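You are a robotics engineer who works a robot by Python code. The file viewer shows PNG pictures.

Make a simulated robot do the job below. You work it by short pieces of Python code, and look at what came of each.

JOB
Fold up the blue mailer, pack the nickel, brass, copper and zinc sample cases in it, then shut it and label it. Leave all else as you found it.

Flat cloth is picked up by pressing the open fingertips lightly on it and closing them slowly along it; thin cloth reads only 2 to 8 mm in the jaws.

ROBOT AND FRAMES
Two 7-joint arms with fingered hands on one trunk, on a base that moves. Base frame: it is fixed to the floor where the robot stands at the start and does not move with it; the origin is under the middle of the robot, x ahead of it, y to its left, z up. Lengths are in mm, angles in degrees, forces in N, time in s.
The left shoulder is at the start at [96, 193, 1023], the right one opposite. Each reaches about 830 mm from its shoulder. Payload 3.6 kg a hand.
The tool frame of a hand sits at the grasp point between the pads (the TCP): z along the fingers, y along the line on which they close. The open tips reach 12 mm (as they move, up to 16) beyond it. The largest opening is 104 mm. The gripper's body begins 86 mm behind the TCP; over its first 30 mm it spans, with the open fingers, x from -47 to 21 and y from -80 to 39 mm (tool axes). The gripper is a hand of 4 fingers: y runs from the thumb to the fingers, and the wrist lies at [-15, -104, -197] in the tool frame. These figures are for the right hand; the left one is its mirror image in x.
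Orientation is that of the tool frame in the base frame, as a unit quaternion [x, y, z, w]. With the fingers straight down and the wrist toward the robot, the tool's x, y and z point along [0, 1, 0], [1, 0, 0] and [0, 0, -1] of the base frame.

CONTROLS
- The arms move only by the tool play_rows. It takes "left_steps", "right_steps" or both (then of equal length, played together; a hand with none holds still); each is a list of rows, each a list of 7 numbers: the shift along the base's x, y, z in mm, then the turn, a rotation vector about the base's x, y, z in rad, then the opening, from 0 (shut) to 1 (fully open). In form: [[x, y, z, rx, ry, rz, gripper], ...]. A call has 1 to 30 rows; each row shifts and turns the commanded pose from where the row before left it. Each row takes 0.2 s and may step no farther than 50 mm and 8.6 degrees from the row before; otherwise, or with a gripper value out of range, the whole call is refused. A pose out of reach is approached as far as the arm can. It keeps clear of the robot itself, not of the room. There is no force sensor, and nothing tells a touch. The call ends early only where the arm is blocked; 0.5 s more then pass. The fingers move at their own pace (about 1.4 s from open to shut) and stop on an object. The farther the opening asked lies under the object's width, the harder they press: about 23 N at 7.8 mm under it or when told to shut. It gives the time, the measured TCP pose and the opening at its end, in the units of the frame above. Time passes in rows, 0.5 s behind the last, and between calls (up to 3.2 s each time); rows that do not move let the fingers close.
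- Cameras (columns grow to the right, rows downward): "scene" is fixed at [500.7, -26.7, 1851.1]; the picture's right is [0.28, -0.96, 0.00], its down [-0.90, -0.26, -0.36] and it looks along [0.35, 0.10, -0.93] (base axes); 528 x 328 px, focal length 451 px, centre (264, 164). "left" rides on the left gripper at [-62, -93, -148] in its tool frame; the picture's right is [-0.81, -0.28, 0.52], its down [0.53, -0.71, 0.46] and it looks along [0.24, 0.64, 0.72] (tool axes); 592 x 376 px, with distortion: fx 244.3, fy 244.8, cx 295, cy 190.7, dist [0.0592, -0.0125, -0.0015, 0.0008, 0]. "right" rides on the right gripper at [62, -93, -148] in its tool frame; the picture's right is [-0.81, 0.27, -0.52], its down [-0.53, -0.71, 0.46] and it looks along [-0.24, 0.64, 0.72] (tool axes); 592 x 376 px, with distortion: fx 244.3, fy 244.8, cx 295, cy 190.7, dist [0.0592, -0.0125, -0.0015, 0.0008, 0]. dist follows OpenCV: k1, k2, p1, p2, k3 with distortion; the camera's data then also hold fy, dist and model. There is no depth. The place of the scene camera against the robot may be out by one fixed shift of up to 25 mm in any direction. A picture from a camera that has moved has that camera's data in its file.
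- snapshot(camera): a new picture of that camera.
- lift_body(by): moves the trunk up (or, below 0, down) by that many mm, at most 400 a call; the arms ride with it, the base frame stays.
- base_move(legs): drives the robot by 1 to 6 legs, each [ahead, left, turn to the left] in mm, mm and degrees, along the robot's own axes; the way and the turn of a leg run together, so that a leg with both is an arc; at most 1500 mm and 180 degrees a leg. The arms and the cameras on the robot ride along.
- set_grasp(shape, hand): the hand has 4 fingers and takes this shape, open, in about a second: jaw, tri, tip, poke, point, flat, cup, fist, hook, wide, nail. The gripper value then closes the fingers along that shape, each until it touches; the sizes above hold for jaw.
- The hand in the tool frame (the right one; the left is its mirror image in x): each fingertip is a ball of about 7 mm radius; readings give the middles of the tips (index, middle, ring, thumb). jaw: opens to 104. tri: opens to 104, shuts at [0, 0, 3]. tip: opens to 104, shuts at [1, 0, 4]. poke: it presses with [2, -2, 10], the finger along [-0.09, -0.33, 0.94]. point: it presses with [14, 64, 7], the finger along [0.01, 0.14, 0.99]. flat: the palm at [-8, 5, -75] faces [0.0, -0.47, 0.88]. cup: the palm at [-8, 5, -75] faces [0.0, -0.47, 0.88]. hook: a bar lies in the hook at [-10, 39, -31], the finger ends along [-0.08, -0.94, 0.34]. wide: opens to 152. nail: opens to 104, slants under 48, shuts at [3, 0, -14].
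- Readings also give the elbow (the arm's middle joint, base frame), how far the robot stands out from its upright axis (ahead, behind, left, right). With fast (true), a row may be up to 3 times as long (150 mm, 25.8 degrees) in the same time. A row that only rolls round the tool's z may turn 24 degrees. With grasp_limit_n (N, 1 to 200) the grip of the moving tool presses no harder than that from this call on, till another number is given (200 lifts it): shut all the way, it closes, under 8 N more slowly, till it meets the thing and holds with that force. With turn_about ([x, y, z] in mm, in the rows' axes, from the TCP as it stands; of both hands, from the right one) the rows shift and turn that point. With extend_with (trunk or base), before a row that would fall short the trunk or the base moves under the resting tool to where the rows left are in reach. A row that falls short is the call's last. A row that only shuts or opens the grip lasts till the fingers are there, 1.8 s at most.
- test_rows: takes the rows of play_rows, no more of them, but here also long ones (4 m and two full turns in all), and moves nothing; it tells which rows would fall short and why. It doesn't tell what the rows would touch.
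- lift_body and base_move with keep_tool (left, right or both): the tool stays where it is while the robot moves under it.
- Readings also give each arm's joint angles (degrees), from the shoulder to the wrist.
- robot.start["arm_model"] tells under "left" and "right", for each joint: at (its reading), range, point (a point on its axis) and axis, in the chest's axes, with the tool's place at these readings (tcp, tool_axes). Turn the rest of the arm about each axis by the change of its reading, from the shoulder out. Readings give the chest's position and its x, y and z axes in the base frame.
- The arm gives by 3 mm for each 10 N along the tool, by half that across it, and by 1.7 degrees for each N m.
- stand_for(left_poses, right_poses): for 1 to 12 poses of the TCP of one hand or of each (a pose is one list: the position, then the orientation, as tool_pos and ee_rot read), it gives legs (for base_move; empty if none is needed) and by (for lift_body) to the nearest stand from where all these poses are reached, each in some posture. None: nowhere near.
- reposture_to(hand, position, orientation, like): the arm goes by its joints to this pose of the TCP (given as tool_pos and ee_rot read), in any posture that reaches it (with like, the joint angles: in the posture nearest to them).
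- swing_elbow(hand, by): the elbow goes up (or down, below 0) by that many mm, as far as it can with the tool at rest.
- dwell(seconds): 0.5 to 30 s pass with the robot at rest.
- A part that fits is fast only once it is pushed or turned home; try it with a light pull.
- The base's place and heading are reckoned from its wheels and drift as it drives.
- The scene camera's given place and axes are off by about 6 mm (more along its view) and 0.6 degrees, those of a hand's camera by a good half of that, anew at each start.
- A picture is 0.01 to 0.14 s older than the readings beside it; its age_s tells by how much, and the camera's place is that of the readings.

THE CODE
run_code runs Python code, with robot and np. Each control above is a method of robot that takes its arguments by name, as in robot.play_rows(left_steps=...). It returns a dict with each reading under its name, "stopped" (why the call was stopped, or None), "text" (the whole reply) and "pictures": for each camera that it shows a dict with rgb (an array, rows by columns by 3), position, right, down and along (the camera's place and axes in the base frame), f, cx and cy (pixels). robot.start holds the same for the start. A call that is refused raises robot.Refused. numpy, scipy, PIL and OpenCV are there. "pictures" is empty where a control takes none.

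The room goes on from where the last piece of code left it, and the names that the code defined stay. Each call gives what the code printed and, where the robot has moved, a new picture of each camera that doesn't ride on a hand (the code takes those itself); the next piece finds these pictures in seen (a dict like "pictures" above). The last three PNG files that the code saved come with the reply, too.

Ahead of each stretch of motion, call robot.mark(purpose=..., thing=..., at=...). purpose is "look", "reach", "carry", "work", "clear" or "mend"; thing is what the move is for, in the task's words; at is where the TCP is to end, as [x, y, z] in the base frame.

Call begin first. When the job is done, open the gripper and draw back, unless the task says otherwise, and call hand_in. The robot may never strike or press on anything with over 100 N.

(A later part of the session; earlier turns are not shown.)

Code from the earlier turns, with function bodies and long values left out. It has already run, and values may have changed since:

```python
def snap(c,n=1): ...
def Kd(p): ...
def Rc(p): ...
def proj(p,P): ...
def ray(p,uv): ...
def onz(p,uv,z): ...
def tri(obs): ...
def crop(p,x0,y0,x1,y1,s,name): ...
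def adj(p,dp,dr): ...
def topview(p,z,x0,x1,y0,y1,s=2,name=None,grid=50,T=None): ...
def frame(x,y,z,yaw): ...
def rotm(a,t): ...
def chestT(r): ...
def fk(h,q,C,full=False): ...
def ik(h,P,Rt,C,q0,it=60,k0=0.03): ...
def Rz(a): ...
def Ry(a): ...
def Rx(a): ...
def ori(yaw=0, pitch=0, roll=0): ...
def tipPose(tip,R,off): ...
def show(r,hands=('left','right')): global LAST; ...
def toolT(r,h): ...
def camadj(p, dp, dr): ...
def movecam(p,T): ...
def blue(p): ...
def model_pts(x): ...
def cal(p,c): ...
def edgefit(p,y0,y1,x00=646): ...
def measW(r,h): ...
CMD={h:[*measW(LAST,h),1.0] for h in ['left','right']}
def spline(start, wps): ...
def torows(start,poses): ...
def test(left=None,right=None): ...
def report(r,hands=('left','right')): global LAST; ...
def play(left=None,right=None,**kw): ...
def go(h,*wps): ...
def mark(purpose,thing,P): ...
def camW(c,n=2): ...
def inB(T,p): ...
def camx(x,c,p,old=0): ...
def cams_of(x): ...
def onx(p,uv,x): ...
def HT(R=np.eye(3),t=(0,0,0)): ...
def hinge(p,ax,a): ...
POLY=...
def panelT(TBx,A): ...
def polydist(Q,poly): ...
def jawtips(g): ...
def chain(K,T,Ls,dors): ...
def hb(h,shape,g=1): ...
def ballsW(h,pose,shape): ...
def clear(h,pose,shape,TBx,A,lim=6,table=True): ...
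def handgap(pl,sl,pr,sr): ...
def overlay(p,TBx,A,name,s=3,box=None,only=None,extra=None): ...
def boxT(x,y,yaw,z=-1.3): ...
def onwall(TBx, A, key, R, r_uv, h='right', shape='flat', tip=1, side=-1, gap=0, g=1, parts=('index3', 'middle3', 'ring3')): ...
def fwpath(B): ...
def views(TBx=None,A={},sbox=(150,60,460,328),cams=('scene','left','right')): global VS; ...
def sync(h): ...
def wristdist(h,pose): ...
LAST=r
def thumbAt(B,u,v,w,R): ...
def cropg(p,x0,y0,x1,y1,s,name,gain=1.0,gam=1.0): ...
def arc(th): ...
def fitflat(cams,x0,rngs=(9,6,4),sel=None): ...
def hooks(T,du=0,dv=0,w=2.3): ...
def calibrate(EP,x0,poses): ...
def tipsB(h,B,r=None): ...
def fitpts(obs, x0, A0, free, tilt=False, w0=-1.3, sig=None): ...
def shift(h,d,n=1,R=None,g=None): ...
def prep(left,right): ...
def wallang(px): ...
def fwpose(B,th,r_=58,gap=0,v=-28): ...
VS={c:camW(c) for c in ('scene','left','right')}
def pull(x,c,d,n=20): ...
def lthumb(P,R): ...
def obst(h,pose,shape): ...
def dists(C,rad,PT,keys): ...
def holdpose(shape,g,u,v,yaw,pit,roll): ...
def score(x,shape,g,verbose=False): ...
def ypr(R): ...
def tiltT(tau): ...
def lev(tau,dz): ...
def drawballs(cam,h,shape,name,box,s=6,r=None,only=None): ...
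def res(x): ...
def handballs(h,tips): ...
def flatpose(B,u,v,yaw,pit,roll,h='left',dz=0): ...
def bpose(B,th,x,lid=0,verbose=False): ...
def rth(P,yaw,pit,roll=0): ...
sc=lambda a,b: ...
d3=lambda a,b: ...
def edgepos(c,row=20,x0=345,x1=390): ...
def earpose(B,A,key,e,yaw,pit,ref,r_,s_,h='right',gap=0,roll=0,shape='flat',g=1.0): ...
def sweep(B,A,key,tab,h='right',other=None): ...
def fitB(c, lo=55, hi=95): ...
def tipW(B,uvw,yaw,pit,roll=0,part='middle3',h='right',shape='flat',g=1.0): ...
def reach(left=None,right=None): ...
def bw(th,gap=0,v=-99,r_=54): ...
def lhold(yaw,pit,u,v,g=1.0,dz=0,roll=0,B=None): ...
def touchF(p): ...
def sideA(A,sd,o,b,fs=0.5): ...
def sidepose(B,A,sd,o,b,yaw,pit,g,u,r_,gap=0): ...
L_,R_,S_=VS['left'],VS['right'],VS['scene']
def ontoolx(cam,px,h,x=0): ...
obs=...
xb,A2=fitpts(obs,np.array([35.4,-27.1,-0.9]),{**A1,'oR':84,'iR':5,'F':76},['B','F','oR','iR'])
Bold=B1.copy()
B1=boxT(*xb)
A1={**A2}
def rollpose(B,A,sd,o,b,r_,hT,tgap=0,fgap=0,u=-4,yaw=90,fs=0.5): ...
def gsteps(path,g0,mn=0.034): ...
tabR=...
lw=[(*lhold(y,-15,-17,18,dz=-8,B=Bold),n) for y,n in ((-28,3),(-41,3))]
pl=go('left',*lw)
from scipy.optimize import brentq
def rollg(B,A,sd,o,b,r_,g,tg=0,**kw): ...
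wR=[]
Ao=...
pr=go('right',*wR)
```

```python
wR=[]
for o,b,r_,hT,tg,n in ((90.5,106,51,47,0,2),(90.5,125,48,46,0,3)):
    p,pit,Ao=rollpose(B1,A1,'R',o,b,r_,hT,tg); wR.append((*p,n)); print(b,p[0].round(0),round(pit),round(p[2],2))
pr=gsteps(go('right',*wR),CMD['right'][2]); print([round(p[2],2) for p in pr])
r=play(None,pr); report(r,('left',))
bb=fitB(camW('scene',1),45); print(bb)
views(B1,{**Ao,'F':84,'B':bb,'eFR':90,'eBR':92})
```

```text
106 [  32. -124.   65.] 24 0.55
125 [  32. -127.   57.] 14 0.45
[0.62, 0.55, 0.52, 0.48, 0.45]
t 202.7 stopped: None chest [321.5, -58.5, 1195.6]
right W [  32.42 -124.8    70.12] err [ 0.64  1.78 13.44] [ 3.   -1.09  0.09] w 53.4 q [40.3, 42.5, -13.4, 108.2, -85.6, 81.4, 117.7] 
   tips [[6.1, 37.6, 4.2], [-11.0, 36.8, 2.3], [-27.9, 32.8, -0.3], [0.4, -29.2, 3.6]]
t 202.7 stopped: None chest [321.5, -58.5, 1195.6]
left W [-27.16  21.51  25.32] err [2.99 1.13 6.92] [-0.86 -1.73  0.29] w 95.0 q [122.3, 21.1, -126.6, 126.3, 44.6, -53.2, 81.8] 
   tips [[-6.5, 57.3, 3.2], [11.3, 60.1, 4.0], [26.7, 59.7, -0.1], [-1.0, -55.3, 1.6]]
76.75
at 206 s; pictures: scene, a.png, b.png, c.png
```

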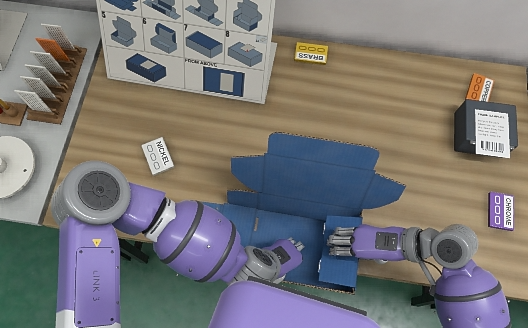

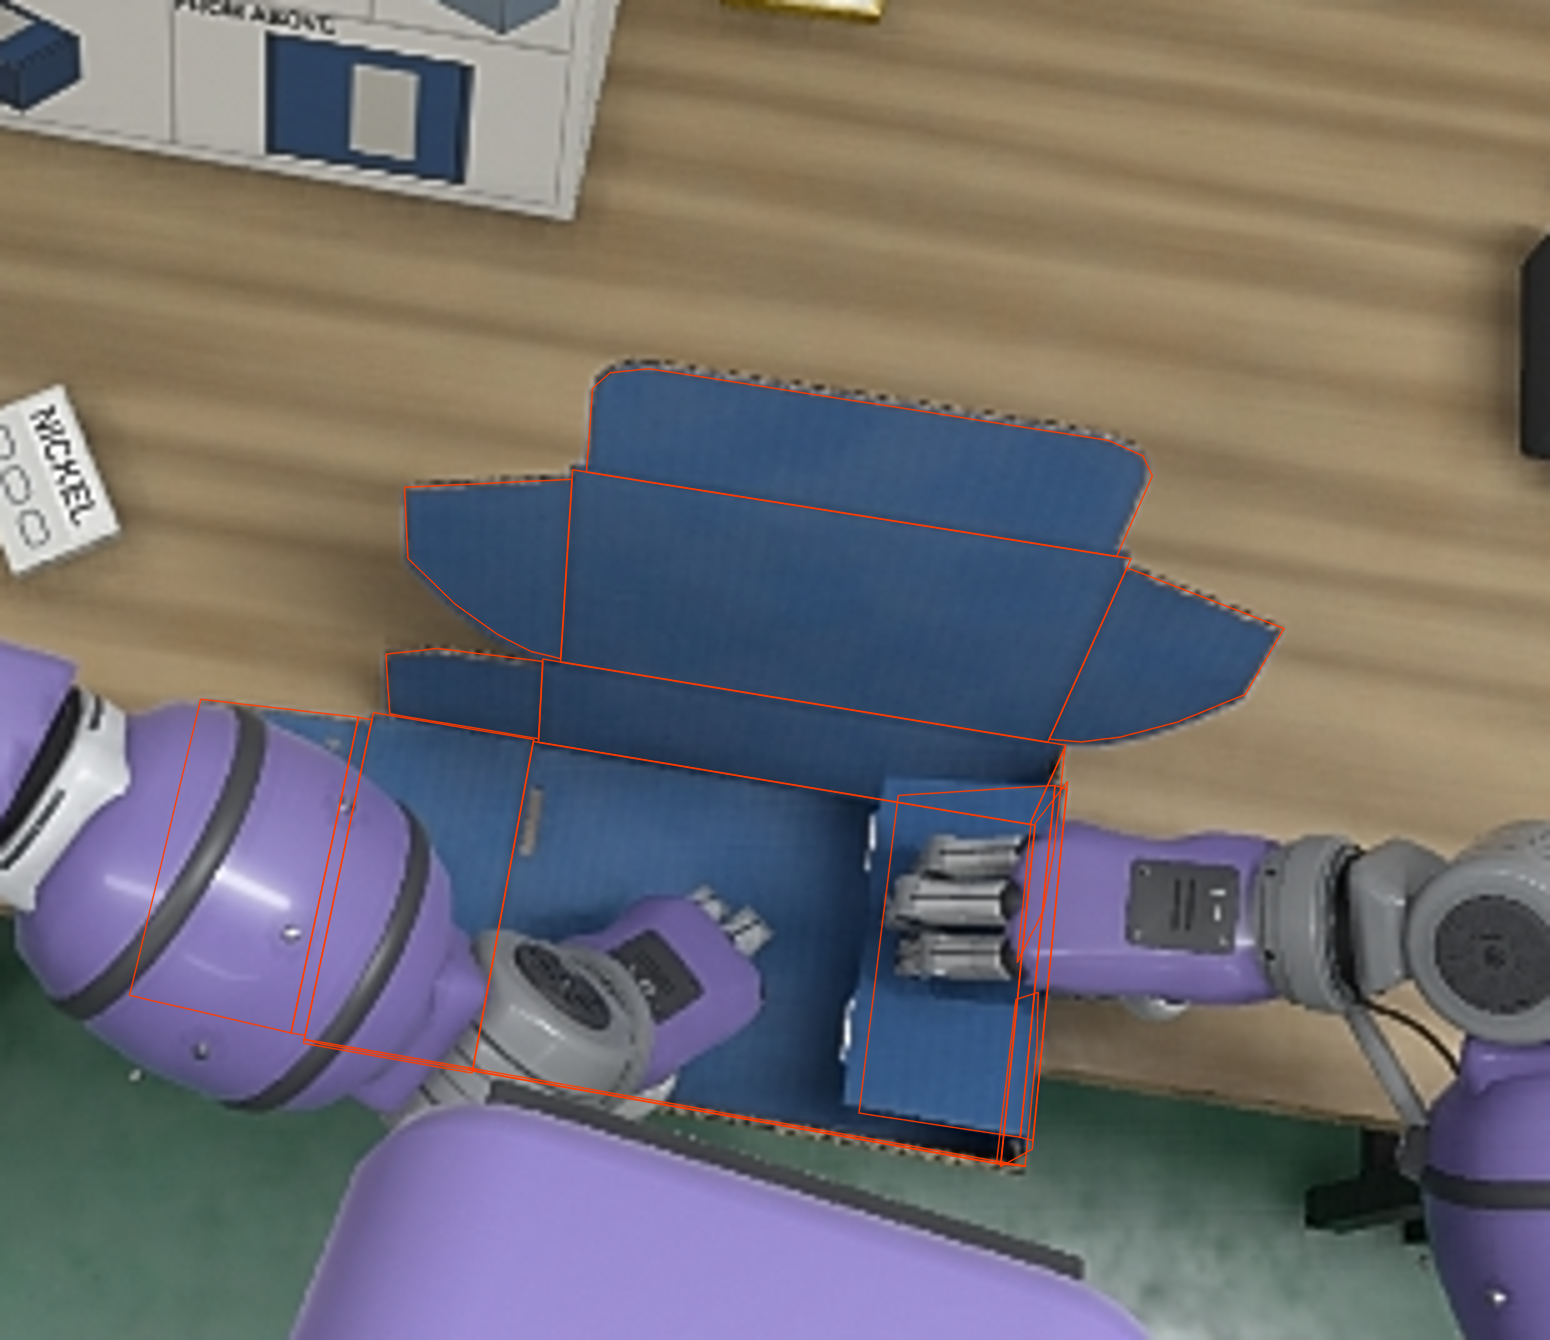

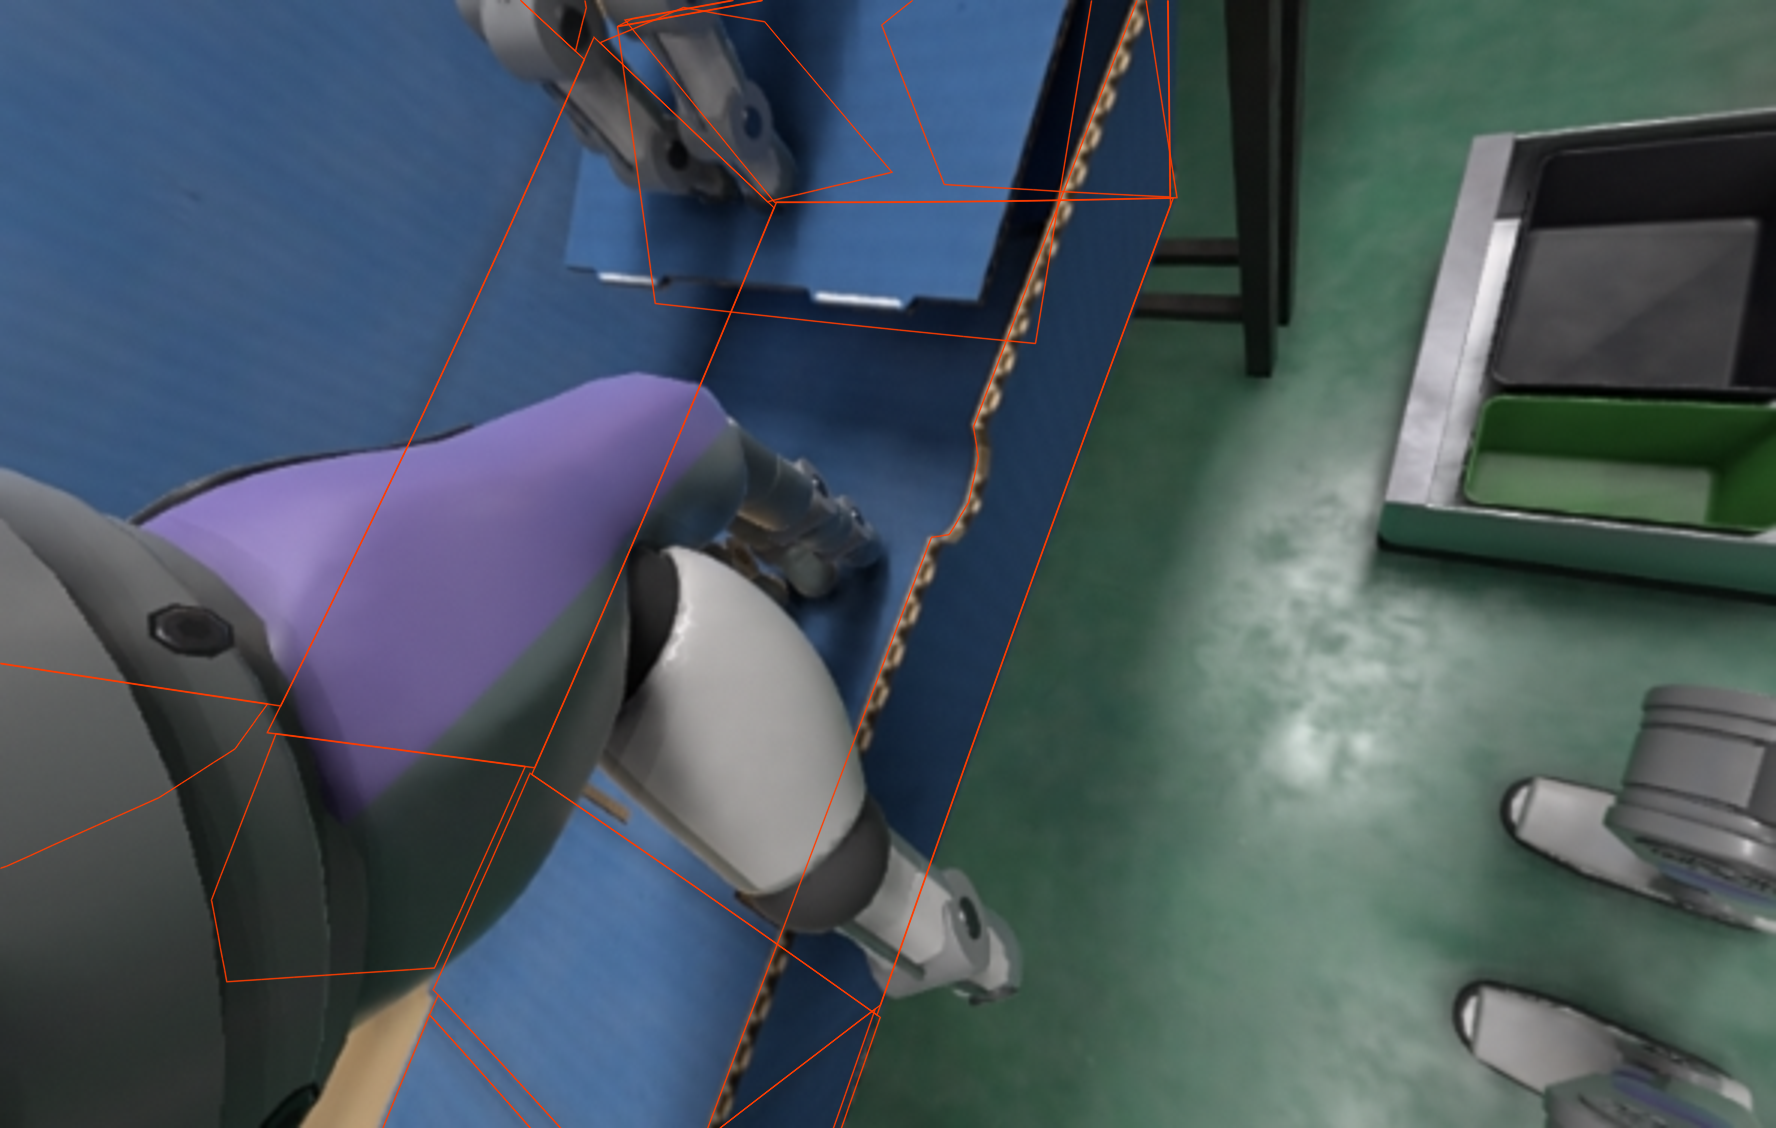

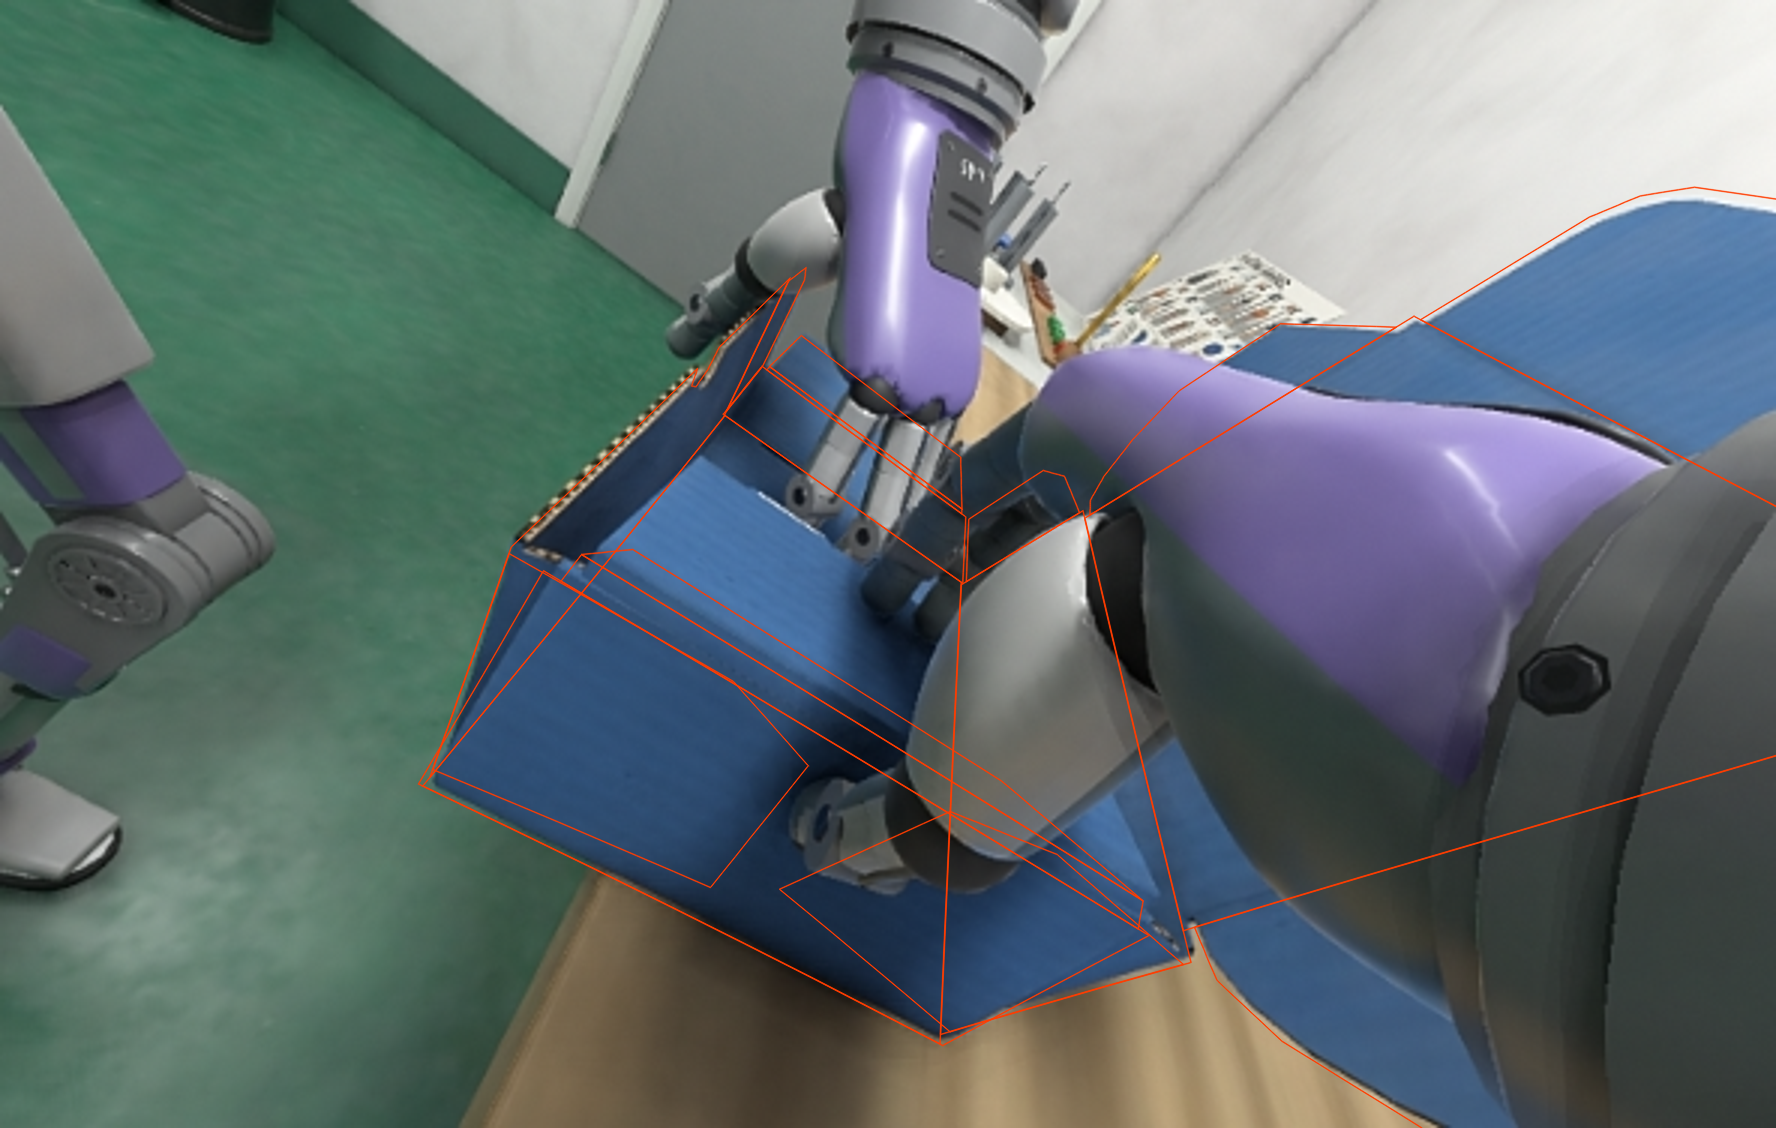

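```python
R4=camW('right',4); S4=camW('scene',4); L4=camW('left',4)
cropg(R4,150,150,240,220,12,'a.png',gain=1.5,gam=0.8)
cropg(R4,350,250,430,340,11,'b.png',gain=1.5,gam=0.8)
cropg(S4,315,195,385,305,10,'c.png',gain=1.4,gam=0.8)
obs=[(L4,'iR',(-71,-279,-1.5),d3(978,301)),(L4,'iR',(71,-279,-1.5),d3(566,264)),(R4,'iR',(-71,-279,-1.5),d3(702,458)),(R4,'base',(-78.5,-119,-1.5),d3(432,780)),(R4,'base',(78.5,-119,-1.5),d3(942,1040)),(R4,'F',(-154.7,-116.5,-1.5),d3(512,543)),(L4,'F',(-154.7,11,0),d3(935,540)),(S4,'iR',(71,-279,0),sc(886,779)),(S4,'iR',(-71,-279,0),sc(846,1103)),(S4,'dL',(274.5,176,0),sc(405,484)),(S4,'dR',(274.5,-176,0),sc(1280,626))]
fitpts(obs,xb,{**Ao,'oR':90.5,'sR':50,'iR':55,'F':84,'B':77},['B','F','oR','sR','iR'])
```

```text
pose [37.48, -25.92, -0.69] {'B': 76.5, 'F': 84.1, 'oR': 87.6, 'sR': 49.3, 'iR': 54.7} res [-0.7, -0.7, -0.5, 1.3, -2.7, 0.4, -3.2, 1.2, -0.3, 0.3, -0.5, -0.6, -2.8, 0.8, 0.0, -1.0, 0.0, -0.6, -1.0, 0.3, -0.2, -0.5]
at 212 s; pictures: a.png, b.png, c.png
```

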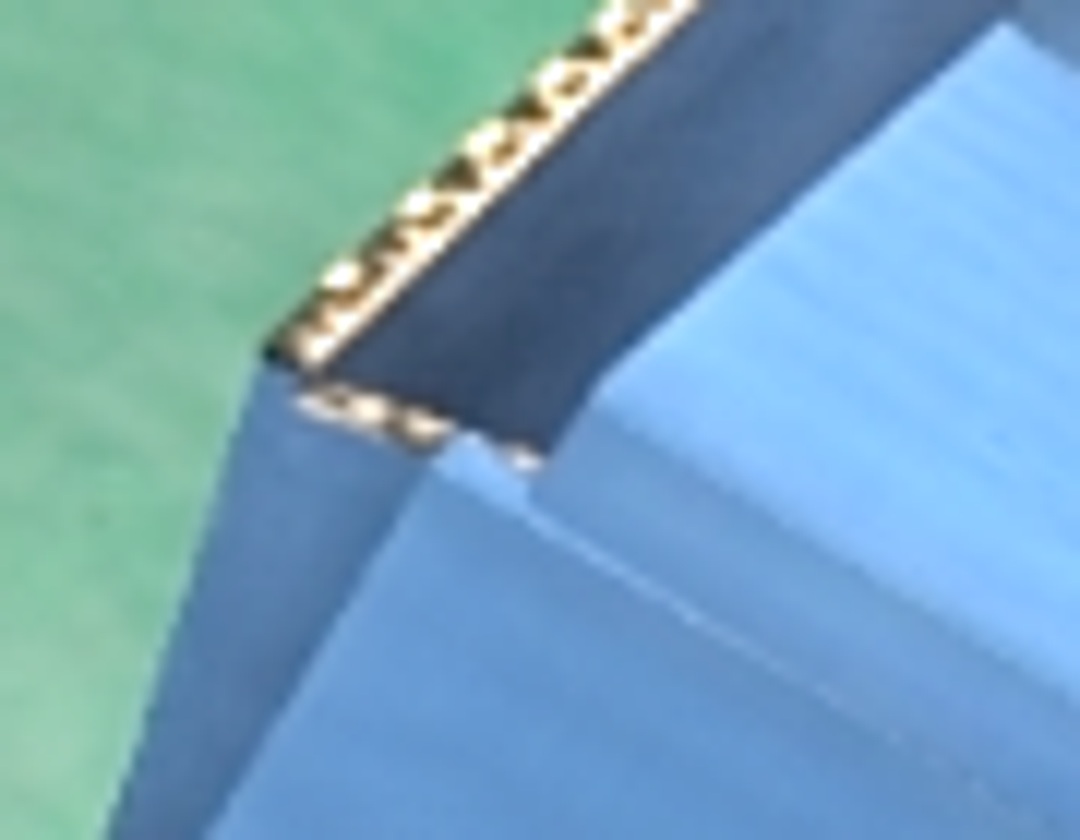

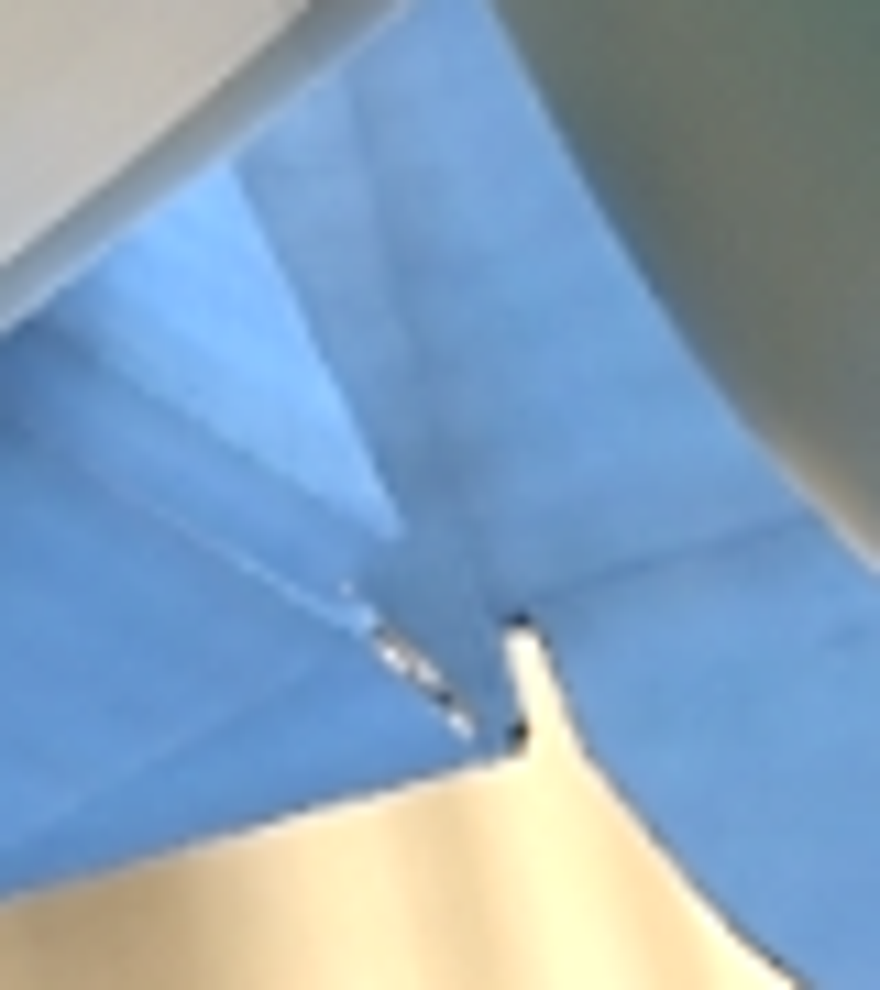

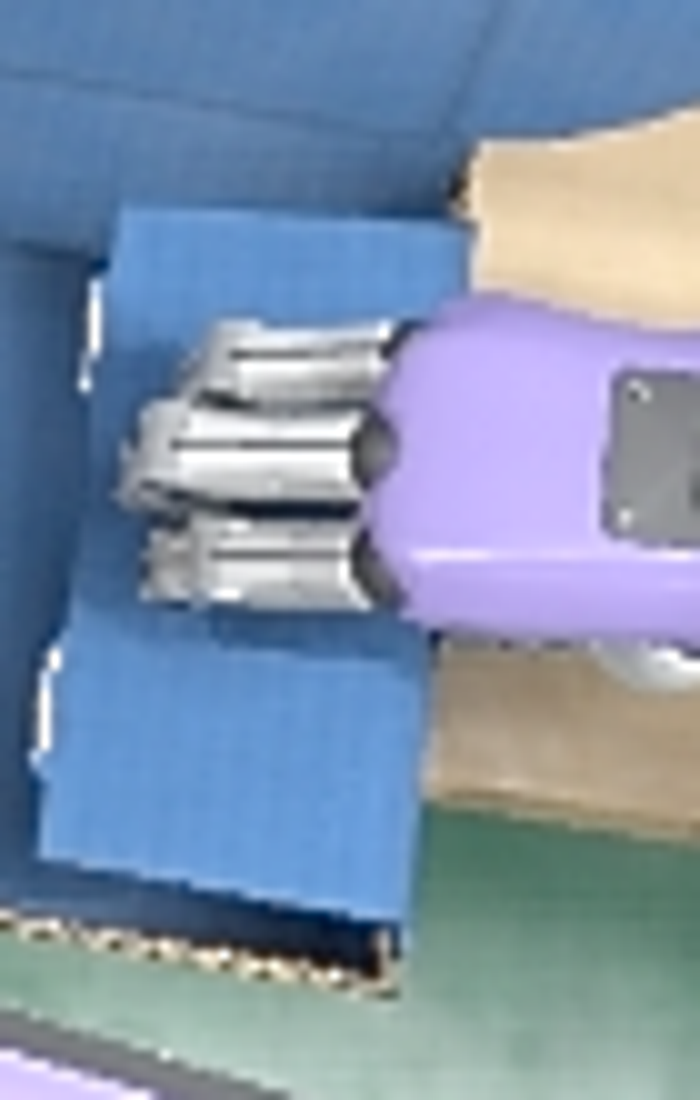

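```python
import inspect
print(POLY)
views()
```

```text
{'base': [(-77.5, -119), (77.5, -119), (77.5, 119), (-77.5, 119)], 'F': [(-77.5, -116.5), (-77.5, 116.5), (-154.7, 116.5), (-154.7, 11), (-147, 8), (-143.5, 0), (-147, -8), (-154.7, -11), (-154.7, -116.5)], 'B': [(77.5, -116.5), (155, -116.5), (155, 116.5), (77.5, 116.5)], 'lid': [(155, -108.5), (305.5, -108.5), (305.5, 108.5), (155, 108.5)], 'tuck': [(305.5, -103), (360, -103), (371, -97), (377, -83), (377, 83), (371, 97), (360, 103), (305.5, 103)], 'eFL': [(-81, 116.5), (-81, 188.3), (-136.5, 188.3), (-149, 164.5), (-153, 116.5)], 'eBL': [(81, 116.5), (81, 188.3), (136.5, 188.3), (149, 164.5), (153, 116.5)], 'oL': [(-78.5, 119), (78.5, 119), (78.5, 196.5), (-78.5, 196.5)], 'sL': [(-75, 196.5), (75, 196.5), (75, 203), (-75, 203)], 'iL': [(-75, 203), (75, 203), (71, 279), (-71, 279)], 'dL': [(158, 108.5), (160, 122), (170, 137), (190, 156), (221, 176), (274.5, 176), (299, 108.5)], 'eFR': [(-81, -116.5), (-81, -188.3), (-136.5, -188.3), (-149, -164.5), (-153, -116.5)], 'eBR': [(81, -116.5), (81, -188.3), (136.5, -188.3), (149, -164.5), (153, -116.5)], 'oR': [(-78.5, -119), (78.5, -119), (78.5, -196.5), (-78.5, -196.5)], 'sR': [(-75, -196.5), (75, -196.5), (75, -203), (-75, -203)], 'iR': [(-75, -203), (75, -203), (71, -279), (-71, -279)], 'dR': [(158, -108.5), (160, -122), (170, -137), (190, -156), (221, -176), (274.5, -176), (299, -108.5)]}
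at 216 s; pictures: a.png, b.png, c.png
```

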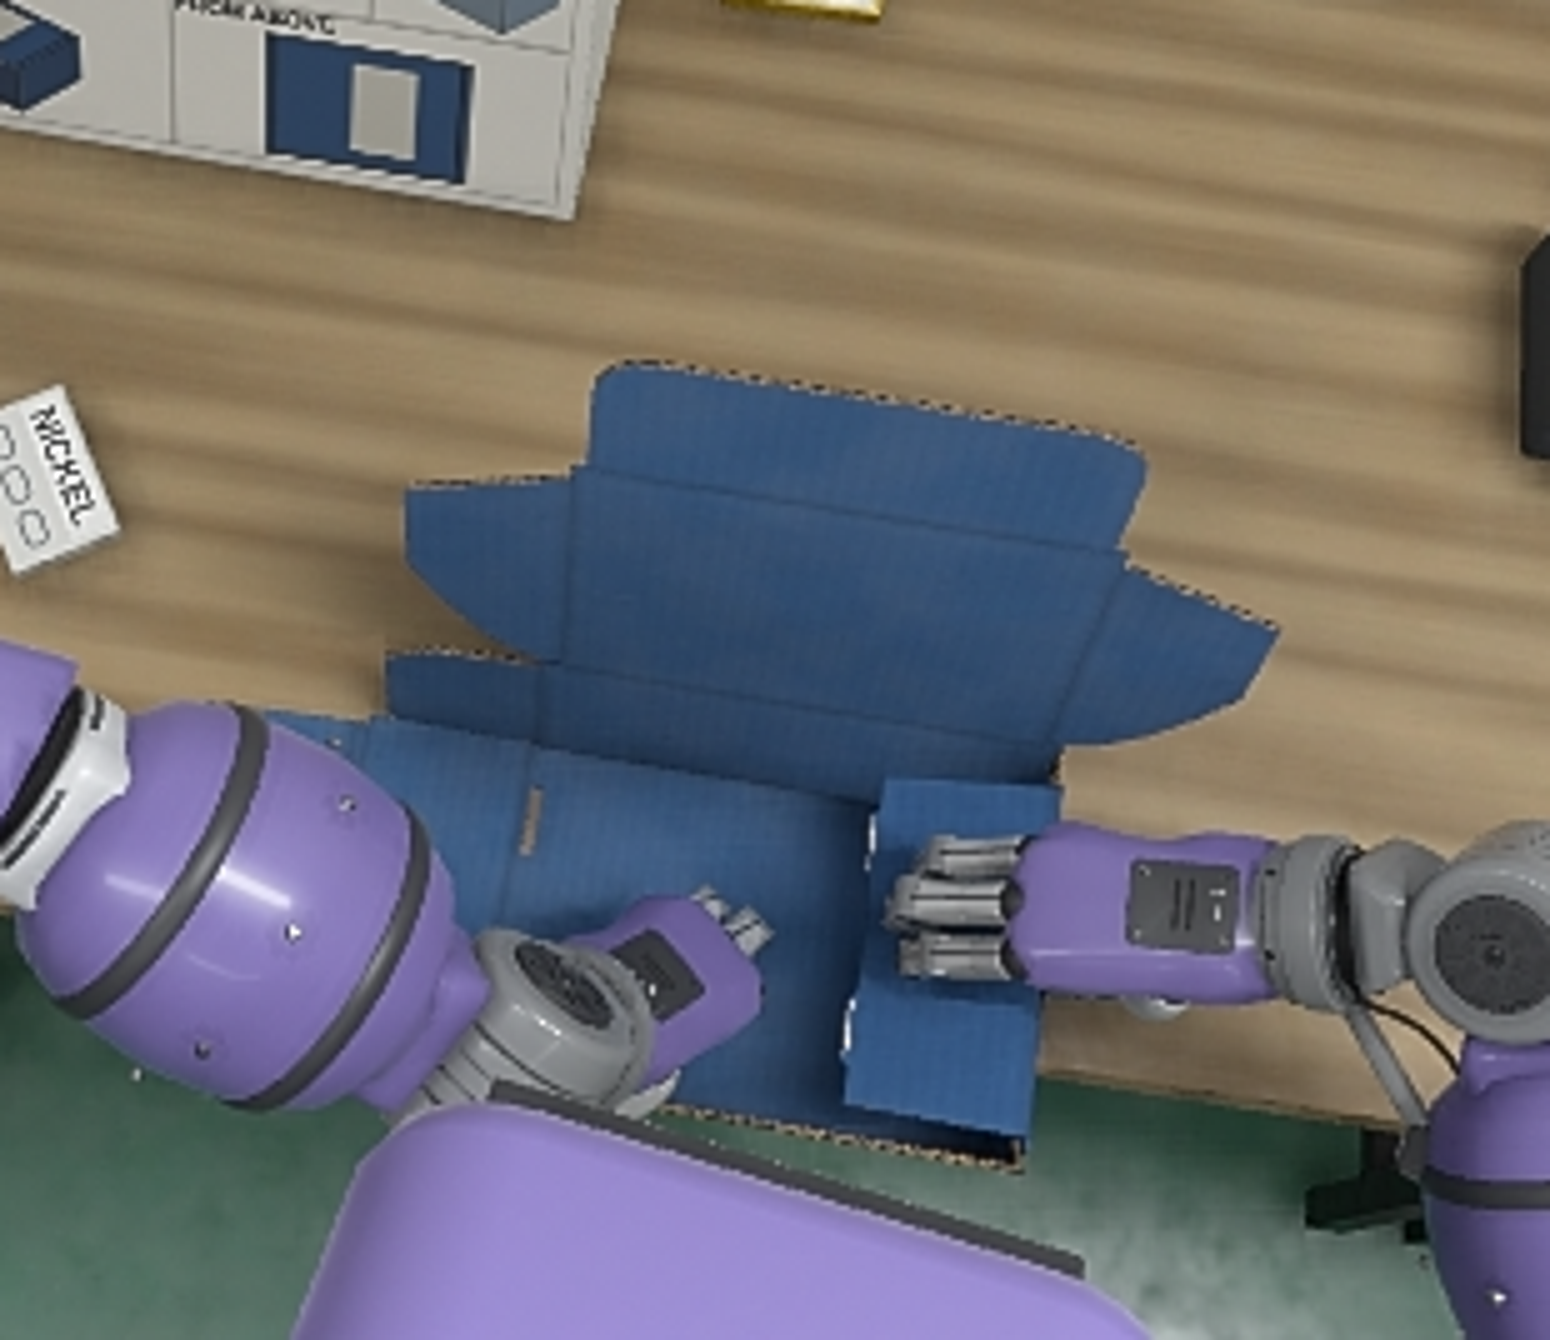

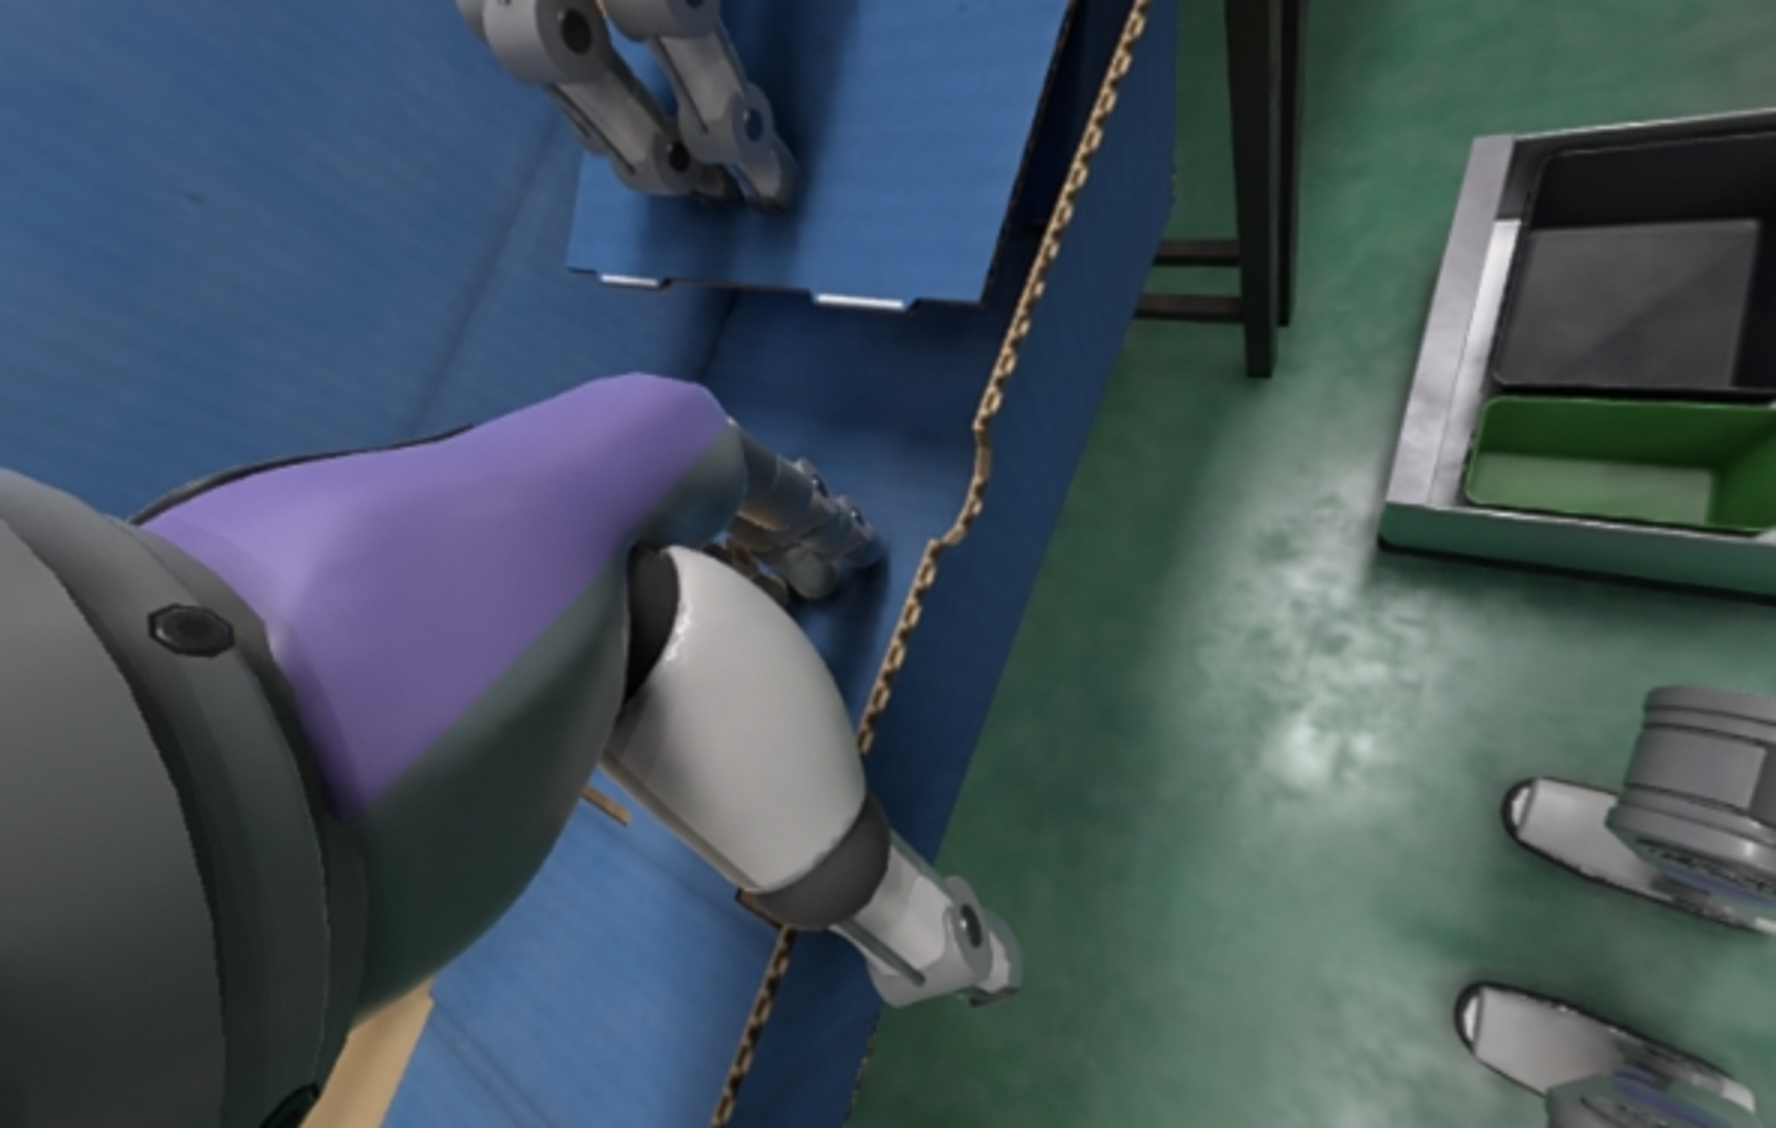

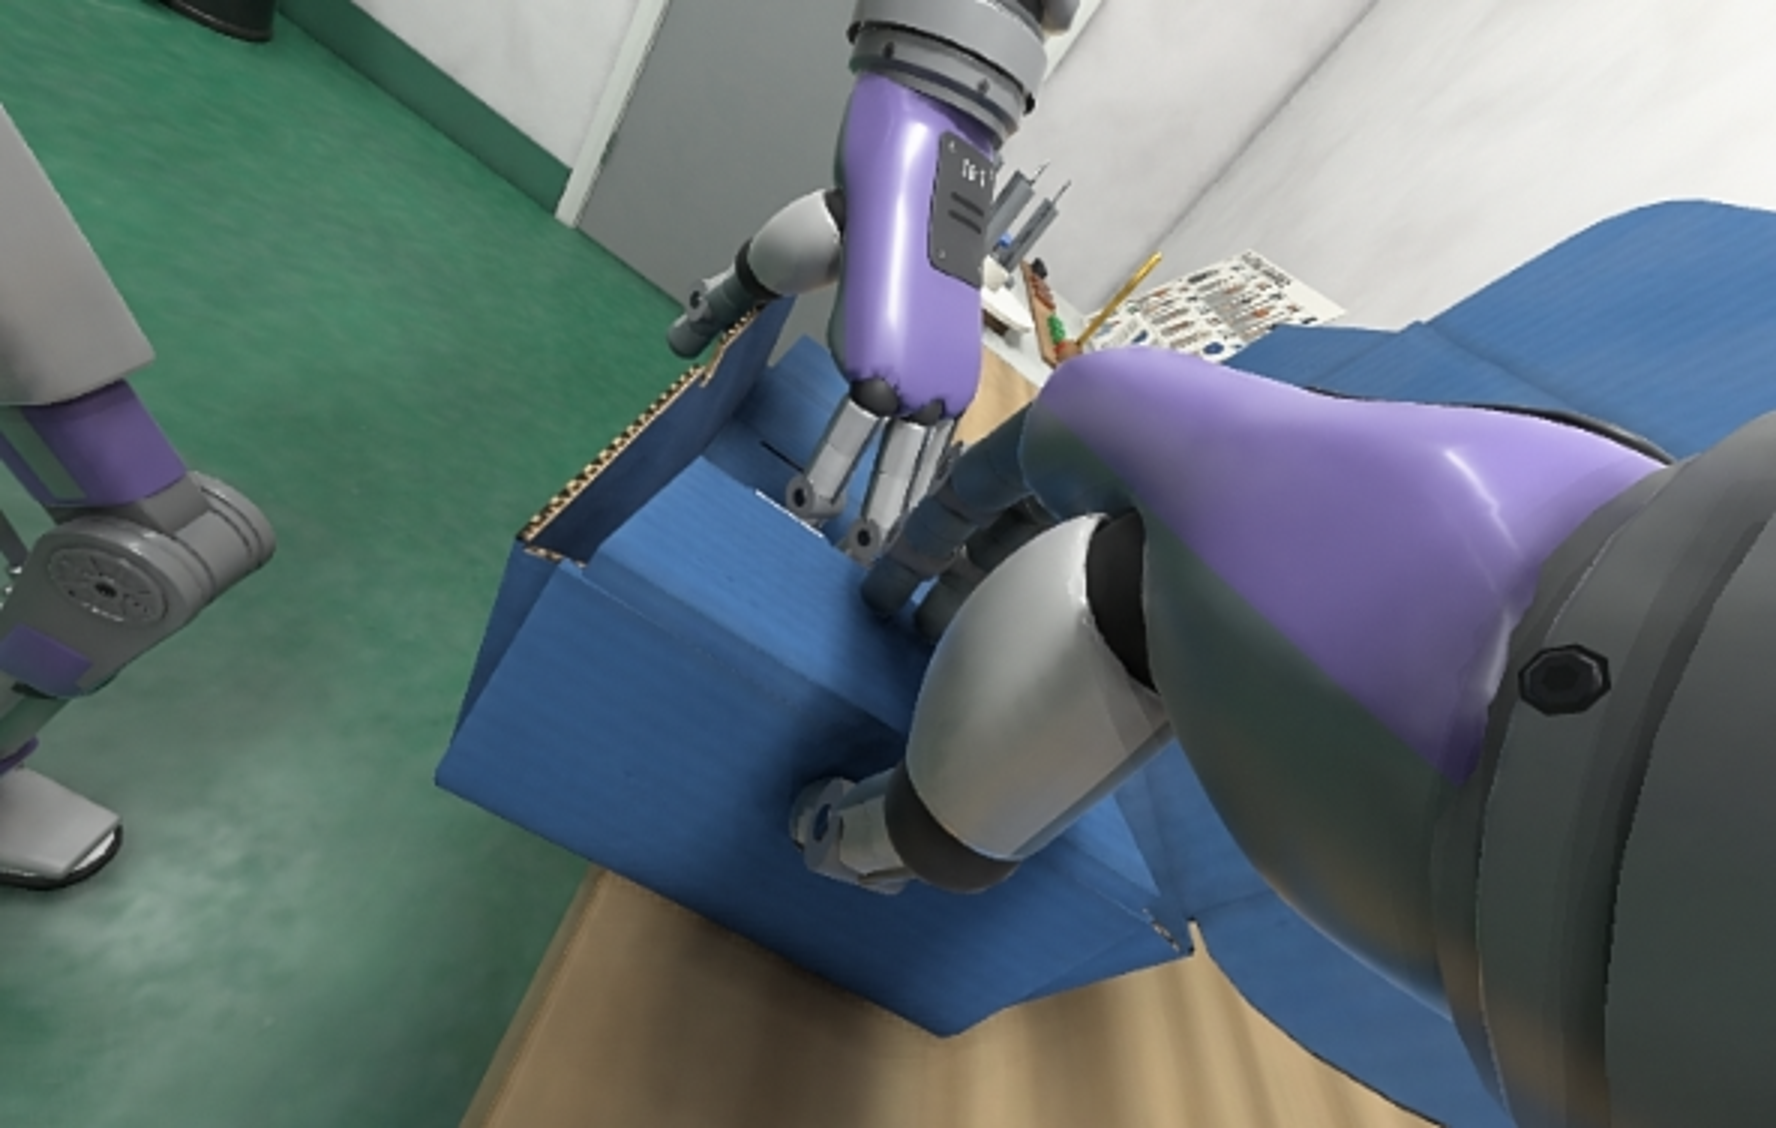

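```python
B1=boxT(37.5,-26.3,-0.75)
print('tips in box',tipsB('right',B1).round(1)); print('B',fitB(camW('scene',1),45))
def pinch2(B,sd,Fp,Tp,u=-4,yaw=90):
    # Fp,Tp: (outward distance from the box middle, height) of the fingertip and thumb-tip centres
    h='right' if sd=='R' else 'left'; sg=-1 if sd=='R' else 1
    F3=np.array([0,sg*Fp[0],Fp[1]]); T3=np.array([0,sg*Tp[0],Tp[1]]); d=F3-T3; dist=np.hypot(d[1],d[2]); g=float(np.clip((dist-15)/103,0,1)); t=jawtips(g)
    dv=(t[0]+t[1])/2-t[3]; pit=np.degrees(np.arctan2(d[2],-sg*d[1]))+np.degrees(np.arctan2(dv[2],dv[1]))
    R=ori(-sg*yaw,pit); tt=t[3]*[1 if h=='right' else -1,1,1]; P=T3-R@tt; P[0]=u
    return (inB(B,P),B[:3,:3]@R,g),pit
def wallpts(o,s,b,r,hT,tgap=0,over=0):
    e=lambda a:np.array([np.cos(np.radians(a)),np.sin(np.radians(a))]); n=lambda a:np.array([np.sin(np.radians(a)),-np.cos(np.radians(a))])
    Hn=np.array([119,0])+77.5*e(o)+6.5*e(o+s); Fp=Hn+r*e(o+b)+(8.5-over)*n(o+b); Tp=np.array([119,0])+hT*e(o)+(9.5+tgap)*n(o)
    a=e(o+b); U=Hn-1.5*n(o+b); k=(118-U[0])/a[0]
    return Fp,Tp,Hn,k,U[1]+k*a[1]
A1.update(F=84,B=76.5,eFR=90,eBR=92)
for o,s,b,r,hT,tg,ov in [(90,25,104,52,55,0,0),(88,25,98,44,55,1,0),(84,25,99,29,60,1,1),(79,28,102,23,62,3,6),(74,30,105,22,62,3,10),(70,32,108,21,62,3,11)]:
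    Fp,Tp,Hn,re_,H=wallpts(o,s,b,r,hT,tg,ov); p,pit=pinch2(B1,'R',Fp,Tp)
    print(o,b,'F',Fp.round(1),'T',Tp.round(1),'hinge',Hn.round(1),'re',round(re_,1),'H',round(H,1),'pit',round(pit),'g',round(p[2],2),p[0].round(1),wristdist('right',p),{k:v for k,v in clear('right',p,'jaw',B1,sideA(A1,'R',o,b,s/b),lim=8).items()},obst('right',p,'jaw'))
print(LAST['right_joint angles'],LAST['right_fingertips'])
```

```text
tips in box [[ -10.   -61.3   78.2]
 [   7.1  -62.7   80.1]
 [  24.   -67.3   81.7]
 [  -4.  -125.5   59.5]]
B 76.75
90 104 F [63.7 79.1] T [128.5  55. ] hinge [116.3  83.4] re -1.4 H 82.3 pit 21 g 0.53 [  32.2 -124.1   70.7] 413 {'eFR': (5.1, 'th3', 'out'), 'oR': (0.3, 'th3', 'out'), 'iR': (0.0, 'index3', 'out')} {}
88 98 F [74.5 87.3] T [131.4  54.6] hinge [119.2  83.4] re 1.3 H 81.8 pit 31 g 0.49 [  32.1 -131.7   74.3] 434 {'eFR': (7.2, 'th3', 'out'), 'oR': (1.0, 'th3', 'out'), 'iR': (-0.2, 'index3', 'out')} {}
84 99 F [95.6 89.2] T [135.7  58.6] hinge [125.   83.2] re 7.1 H 81.4 pit 39 g 0.34 [  31.9 -144.9   76.8] 455 {'oR': (1.0, 'th3', 'out'), 'iR': (-1.2, 'index3', 'out')} {}
79 102 F [108.8  84.4] T [143.1  58.5] hinge [131.9  82.3] re 13.9 H 80.5 pit 39 g 0.27 [  31.8 -155.    74.2] 460 {'eBR': (6.4, 'ring3', 'in'), 'oR': (3.0, 'th3', 'out'), 'iR': (-6.1, 'index3', 'out')} {}
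74 105 F [116.8  79.7] T [148.1  56.2] hinge [138.8  80.8] re 20.8 H 79.7 pit 39 g 0.23 [  31.7 -161.3   70.6] 464 {'eFR': (6.3, 'index3', 'out'), 'eBR': (2.1, 'ring3', 'out'), 'oR': (2.9, 'th3', 'out'), 'iR': (-6.9, 'middle3', 'in')} {}
70 108 F [123.1  77.4] T [152.  54.] hinge [144.2  79.2] re 26.1 H 78.6 pit 41 g 0.22 [  31.7 -166.5   68.2] 473 {'eFR': (5.4, 'index3', 'out'), 'eBR': (4.4, 'ring3', 'out'), 'oR': (3.0, 'th3', 'out'), 'iR': (-7.0, 'ring3', 'out')} {}
[40.3, 42.5, -13.4, 108.2, -85.6, 81.4, 117.7] [[6.1, 37.6, 4.2], [-11.0, 36.8, 2.3], [-27.9, 32.8, -0.3], [0.4, -29.2, 3.6]]
at 218 s; pictures: none, as the robot has not moved
```

```python
wps=[]
for o,s,b,r,hT,tg,ov,n in [(88,28,98,41,57,0,0,3),(84,28,99,29,60,1,1,3),(79,30,102,23,62,3,6,3),(74,32,105,22,62,3,10,3),(70,34,108,22,62,3,11,3)]:
    Fp,Tp,Hn,re_,H=wallpts(o,s,b,r,hT,tg,ov); p,pit=pinch2(B1,'R',Fp,Tp); wps.append((*p,n)); print(p[2])
path=gsteps(go('right',*wps),CMD['right'][2]); print([round(p[2],2) for p in path])
t=reach(right=path); print(t)
if 'short' not in t or 'No row' in t or 'none' in t.lower():
    mark('mend','right side wall of the blue mailer (jammed on the back ear)',wps[-1][0])
    r=play(right=path)
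    print('tips in box',tipsB('right',B1).round(1)); print('B',fitB(camW('scene',1),45)); views()
```

```text
0.452104925398233
0.34583714700818585
0.27264027726303314
0.23624301442663106
0.22455360264813495
[0.45, 0.45, 0.45, 0.45, 0.38, 0.35, 0.35, 0.3, 0.3, 0.26, 0.26, 0.26, 0.26, 0.26, 0.22]
every row is in reach
t 223.8 stopped: None chest [324.0, -59.8, 1194.3]
right W [  29.82 -164.11   72.32] err [-1.85  1.72  4.05] [ 0.82 -0.26 -0.11] w 36.4 q [33.8, 39.5, -2.5, 90.2, -63.0, 88.0, 96.1] 
   tips [[6.8, 29.4, 5.5], [-12.1, 32.9, 4.6], [-28.6, 27.4, 0.1], [1.1, -18.4, 1.8]]
tips in box [[ -12.7 -111.9   88.5]
 [   6.2 -109.9   91.5]
 [  22.7 -117.    91.4]
 [  -6.9 -150.7   60.3]]
B 77.5
at 227 s; pictures: scene, a.png, b.png, c.png
```

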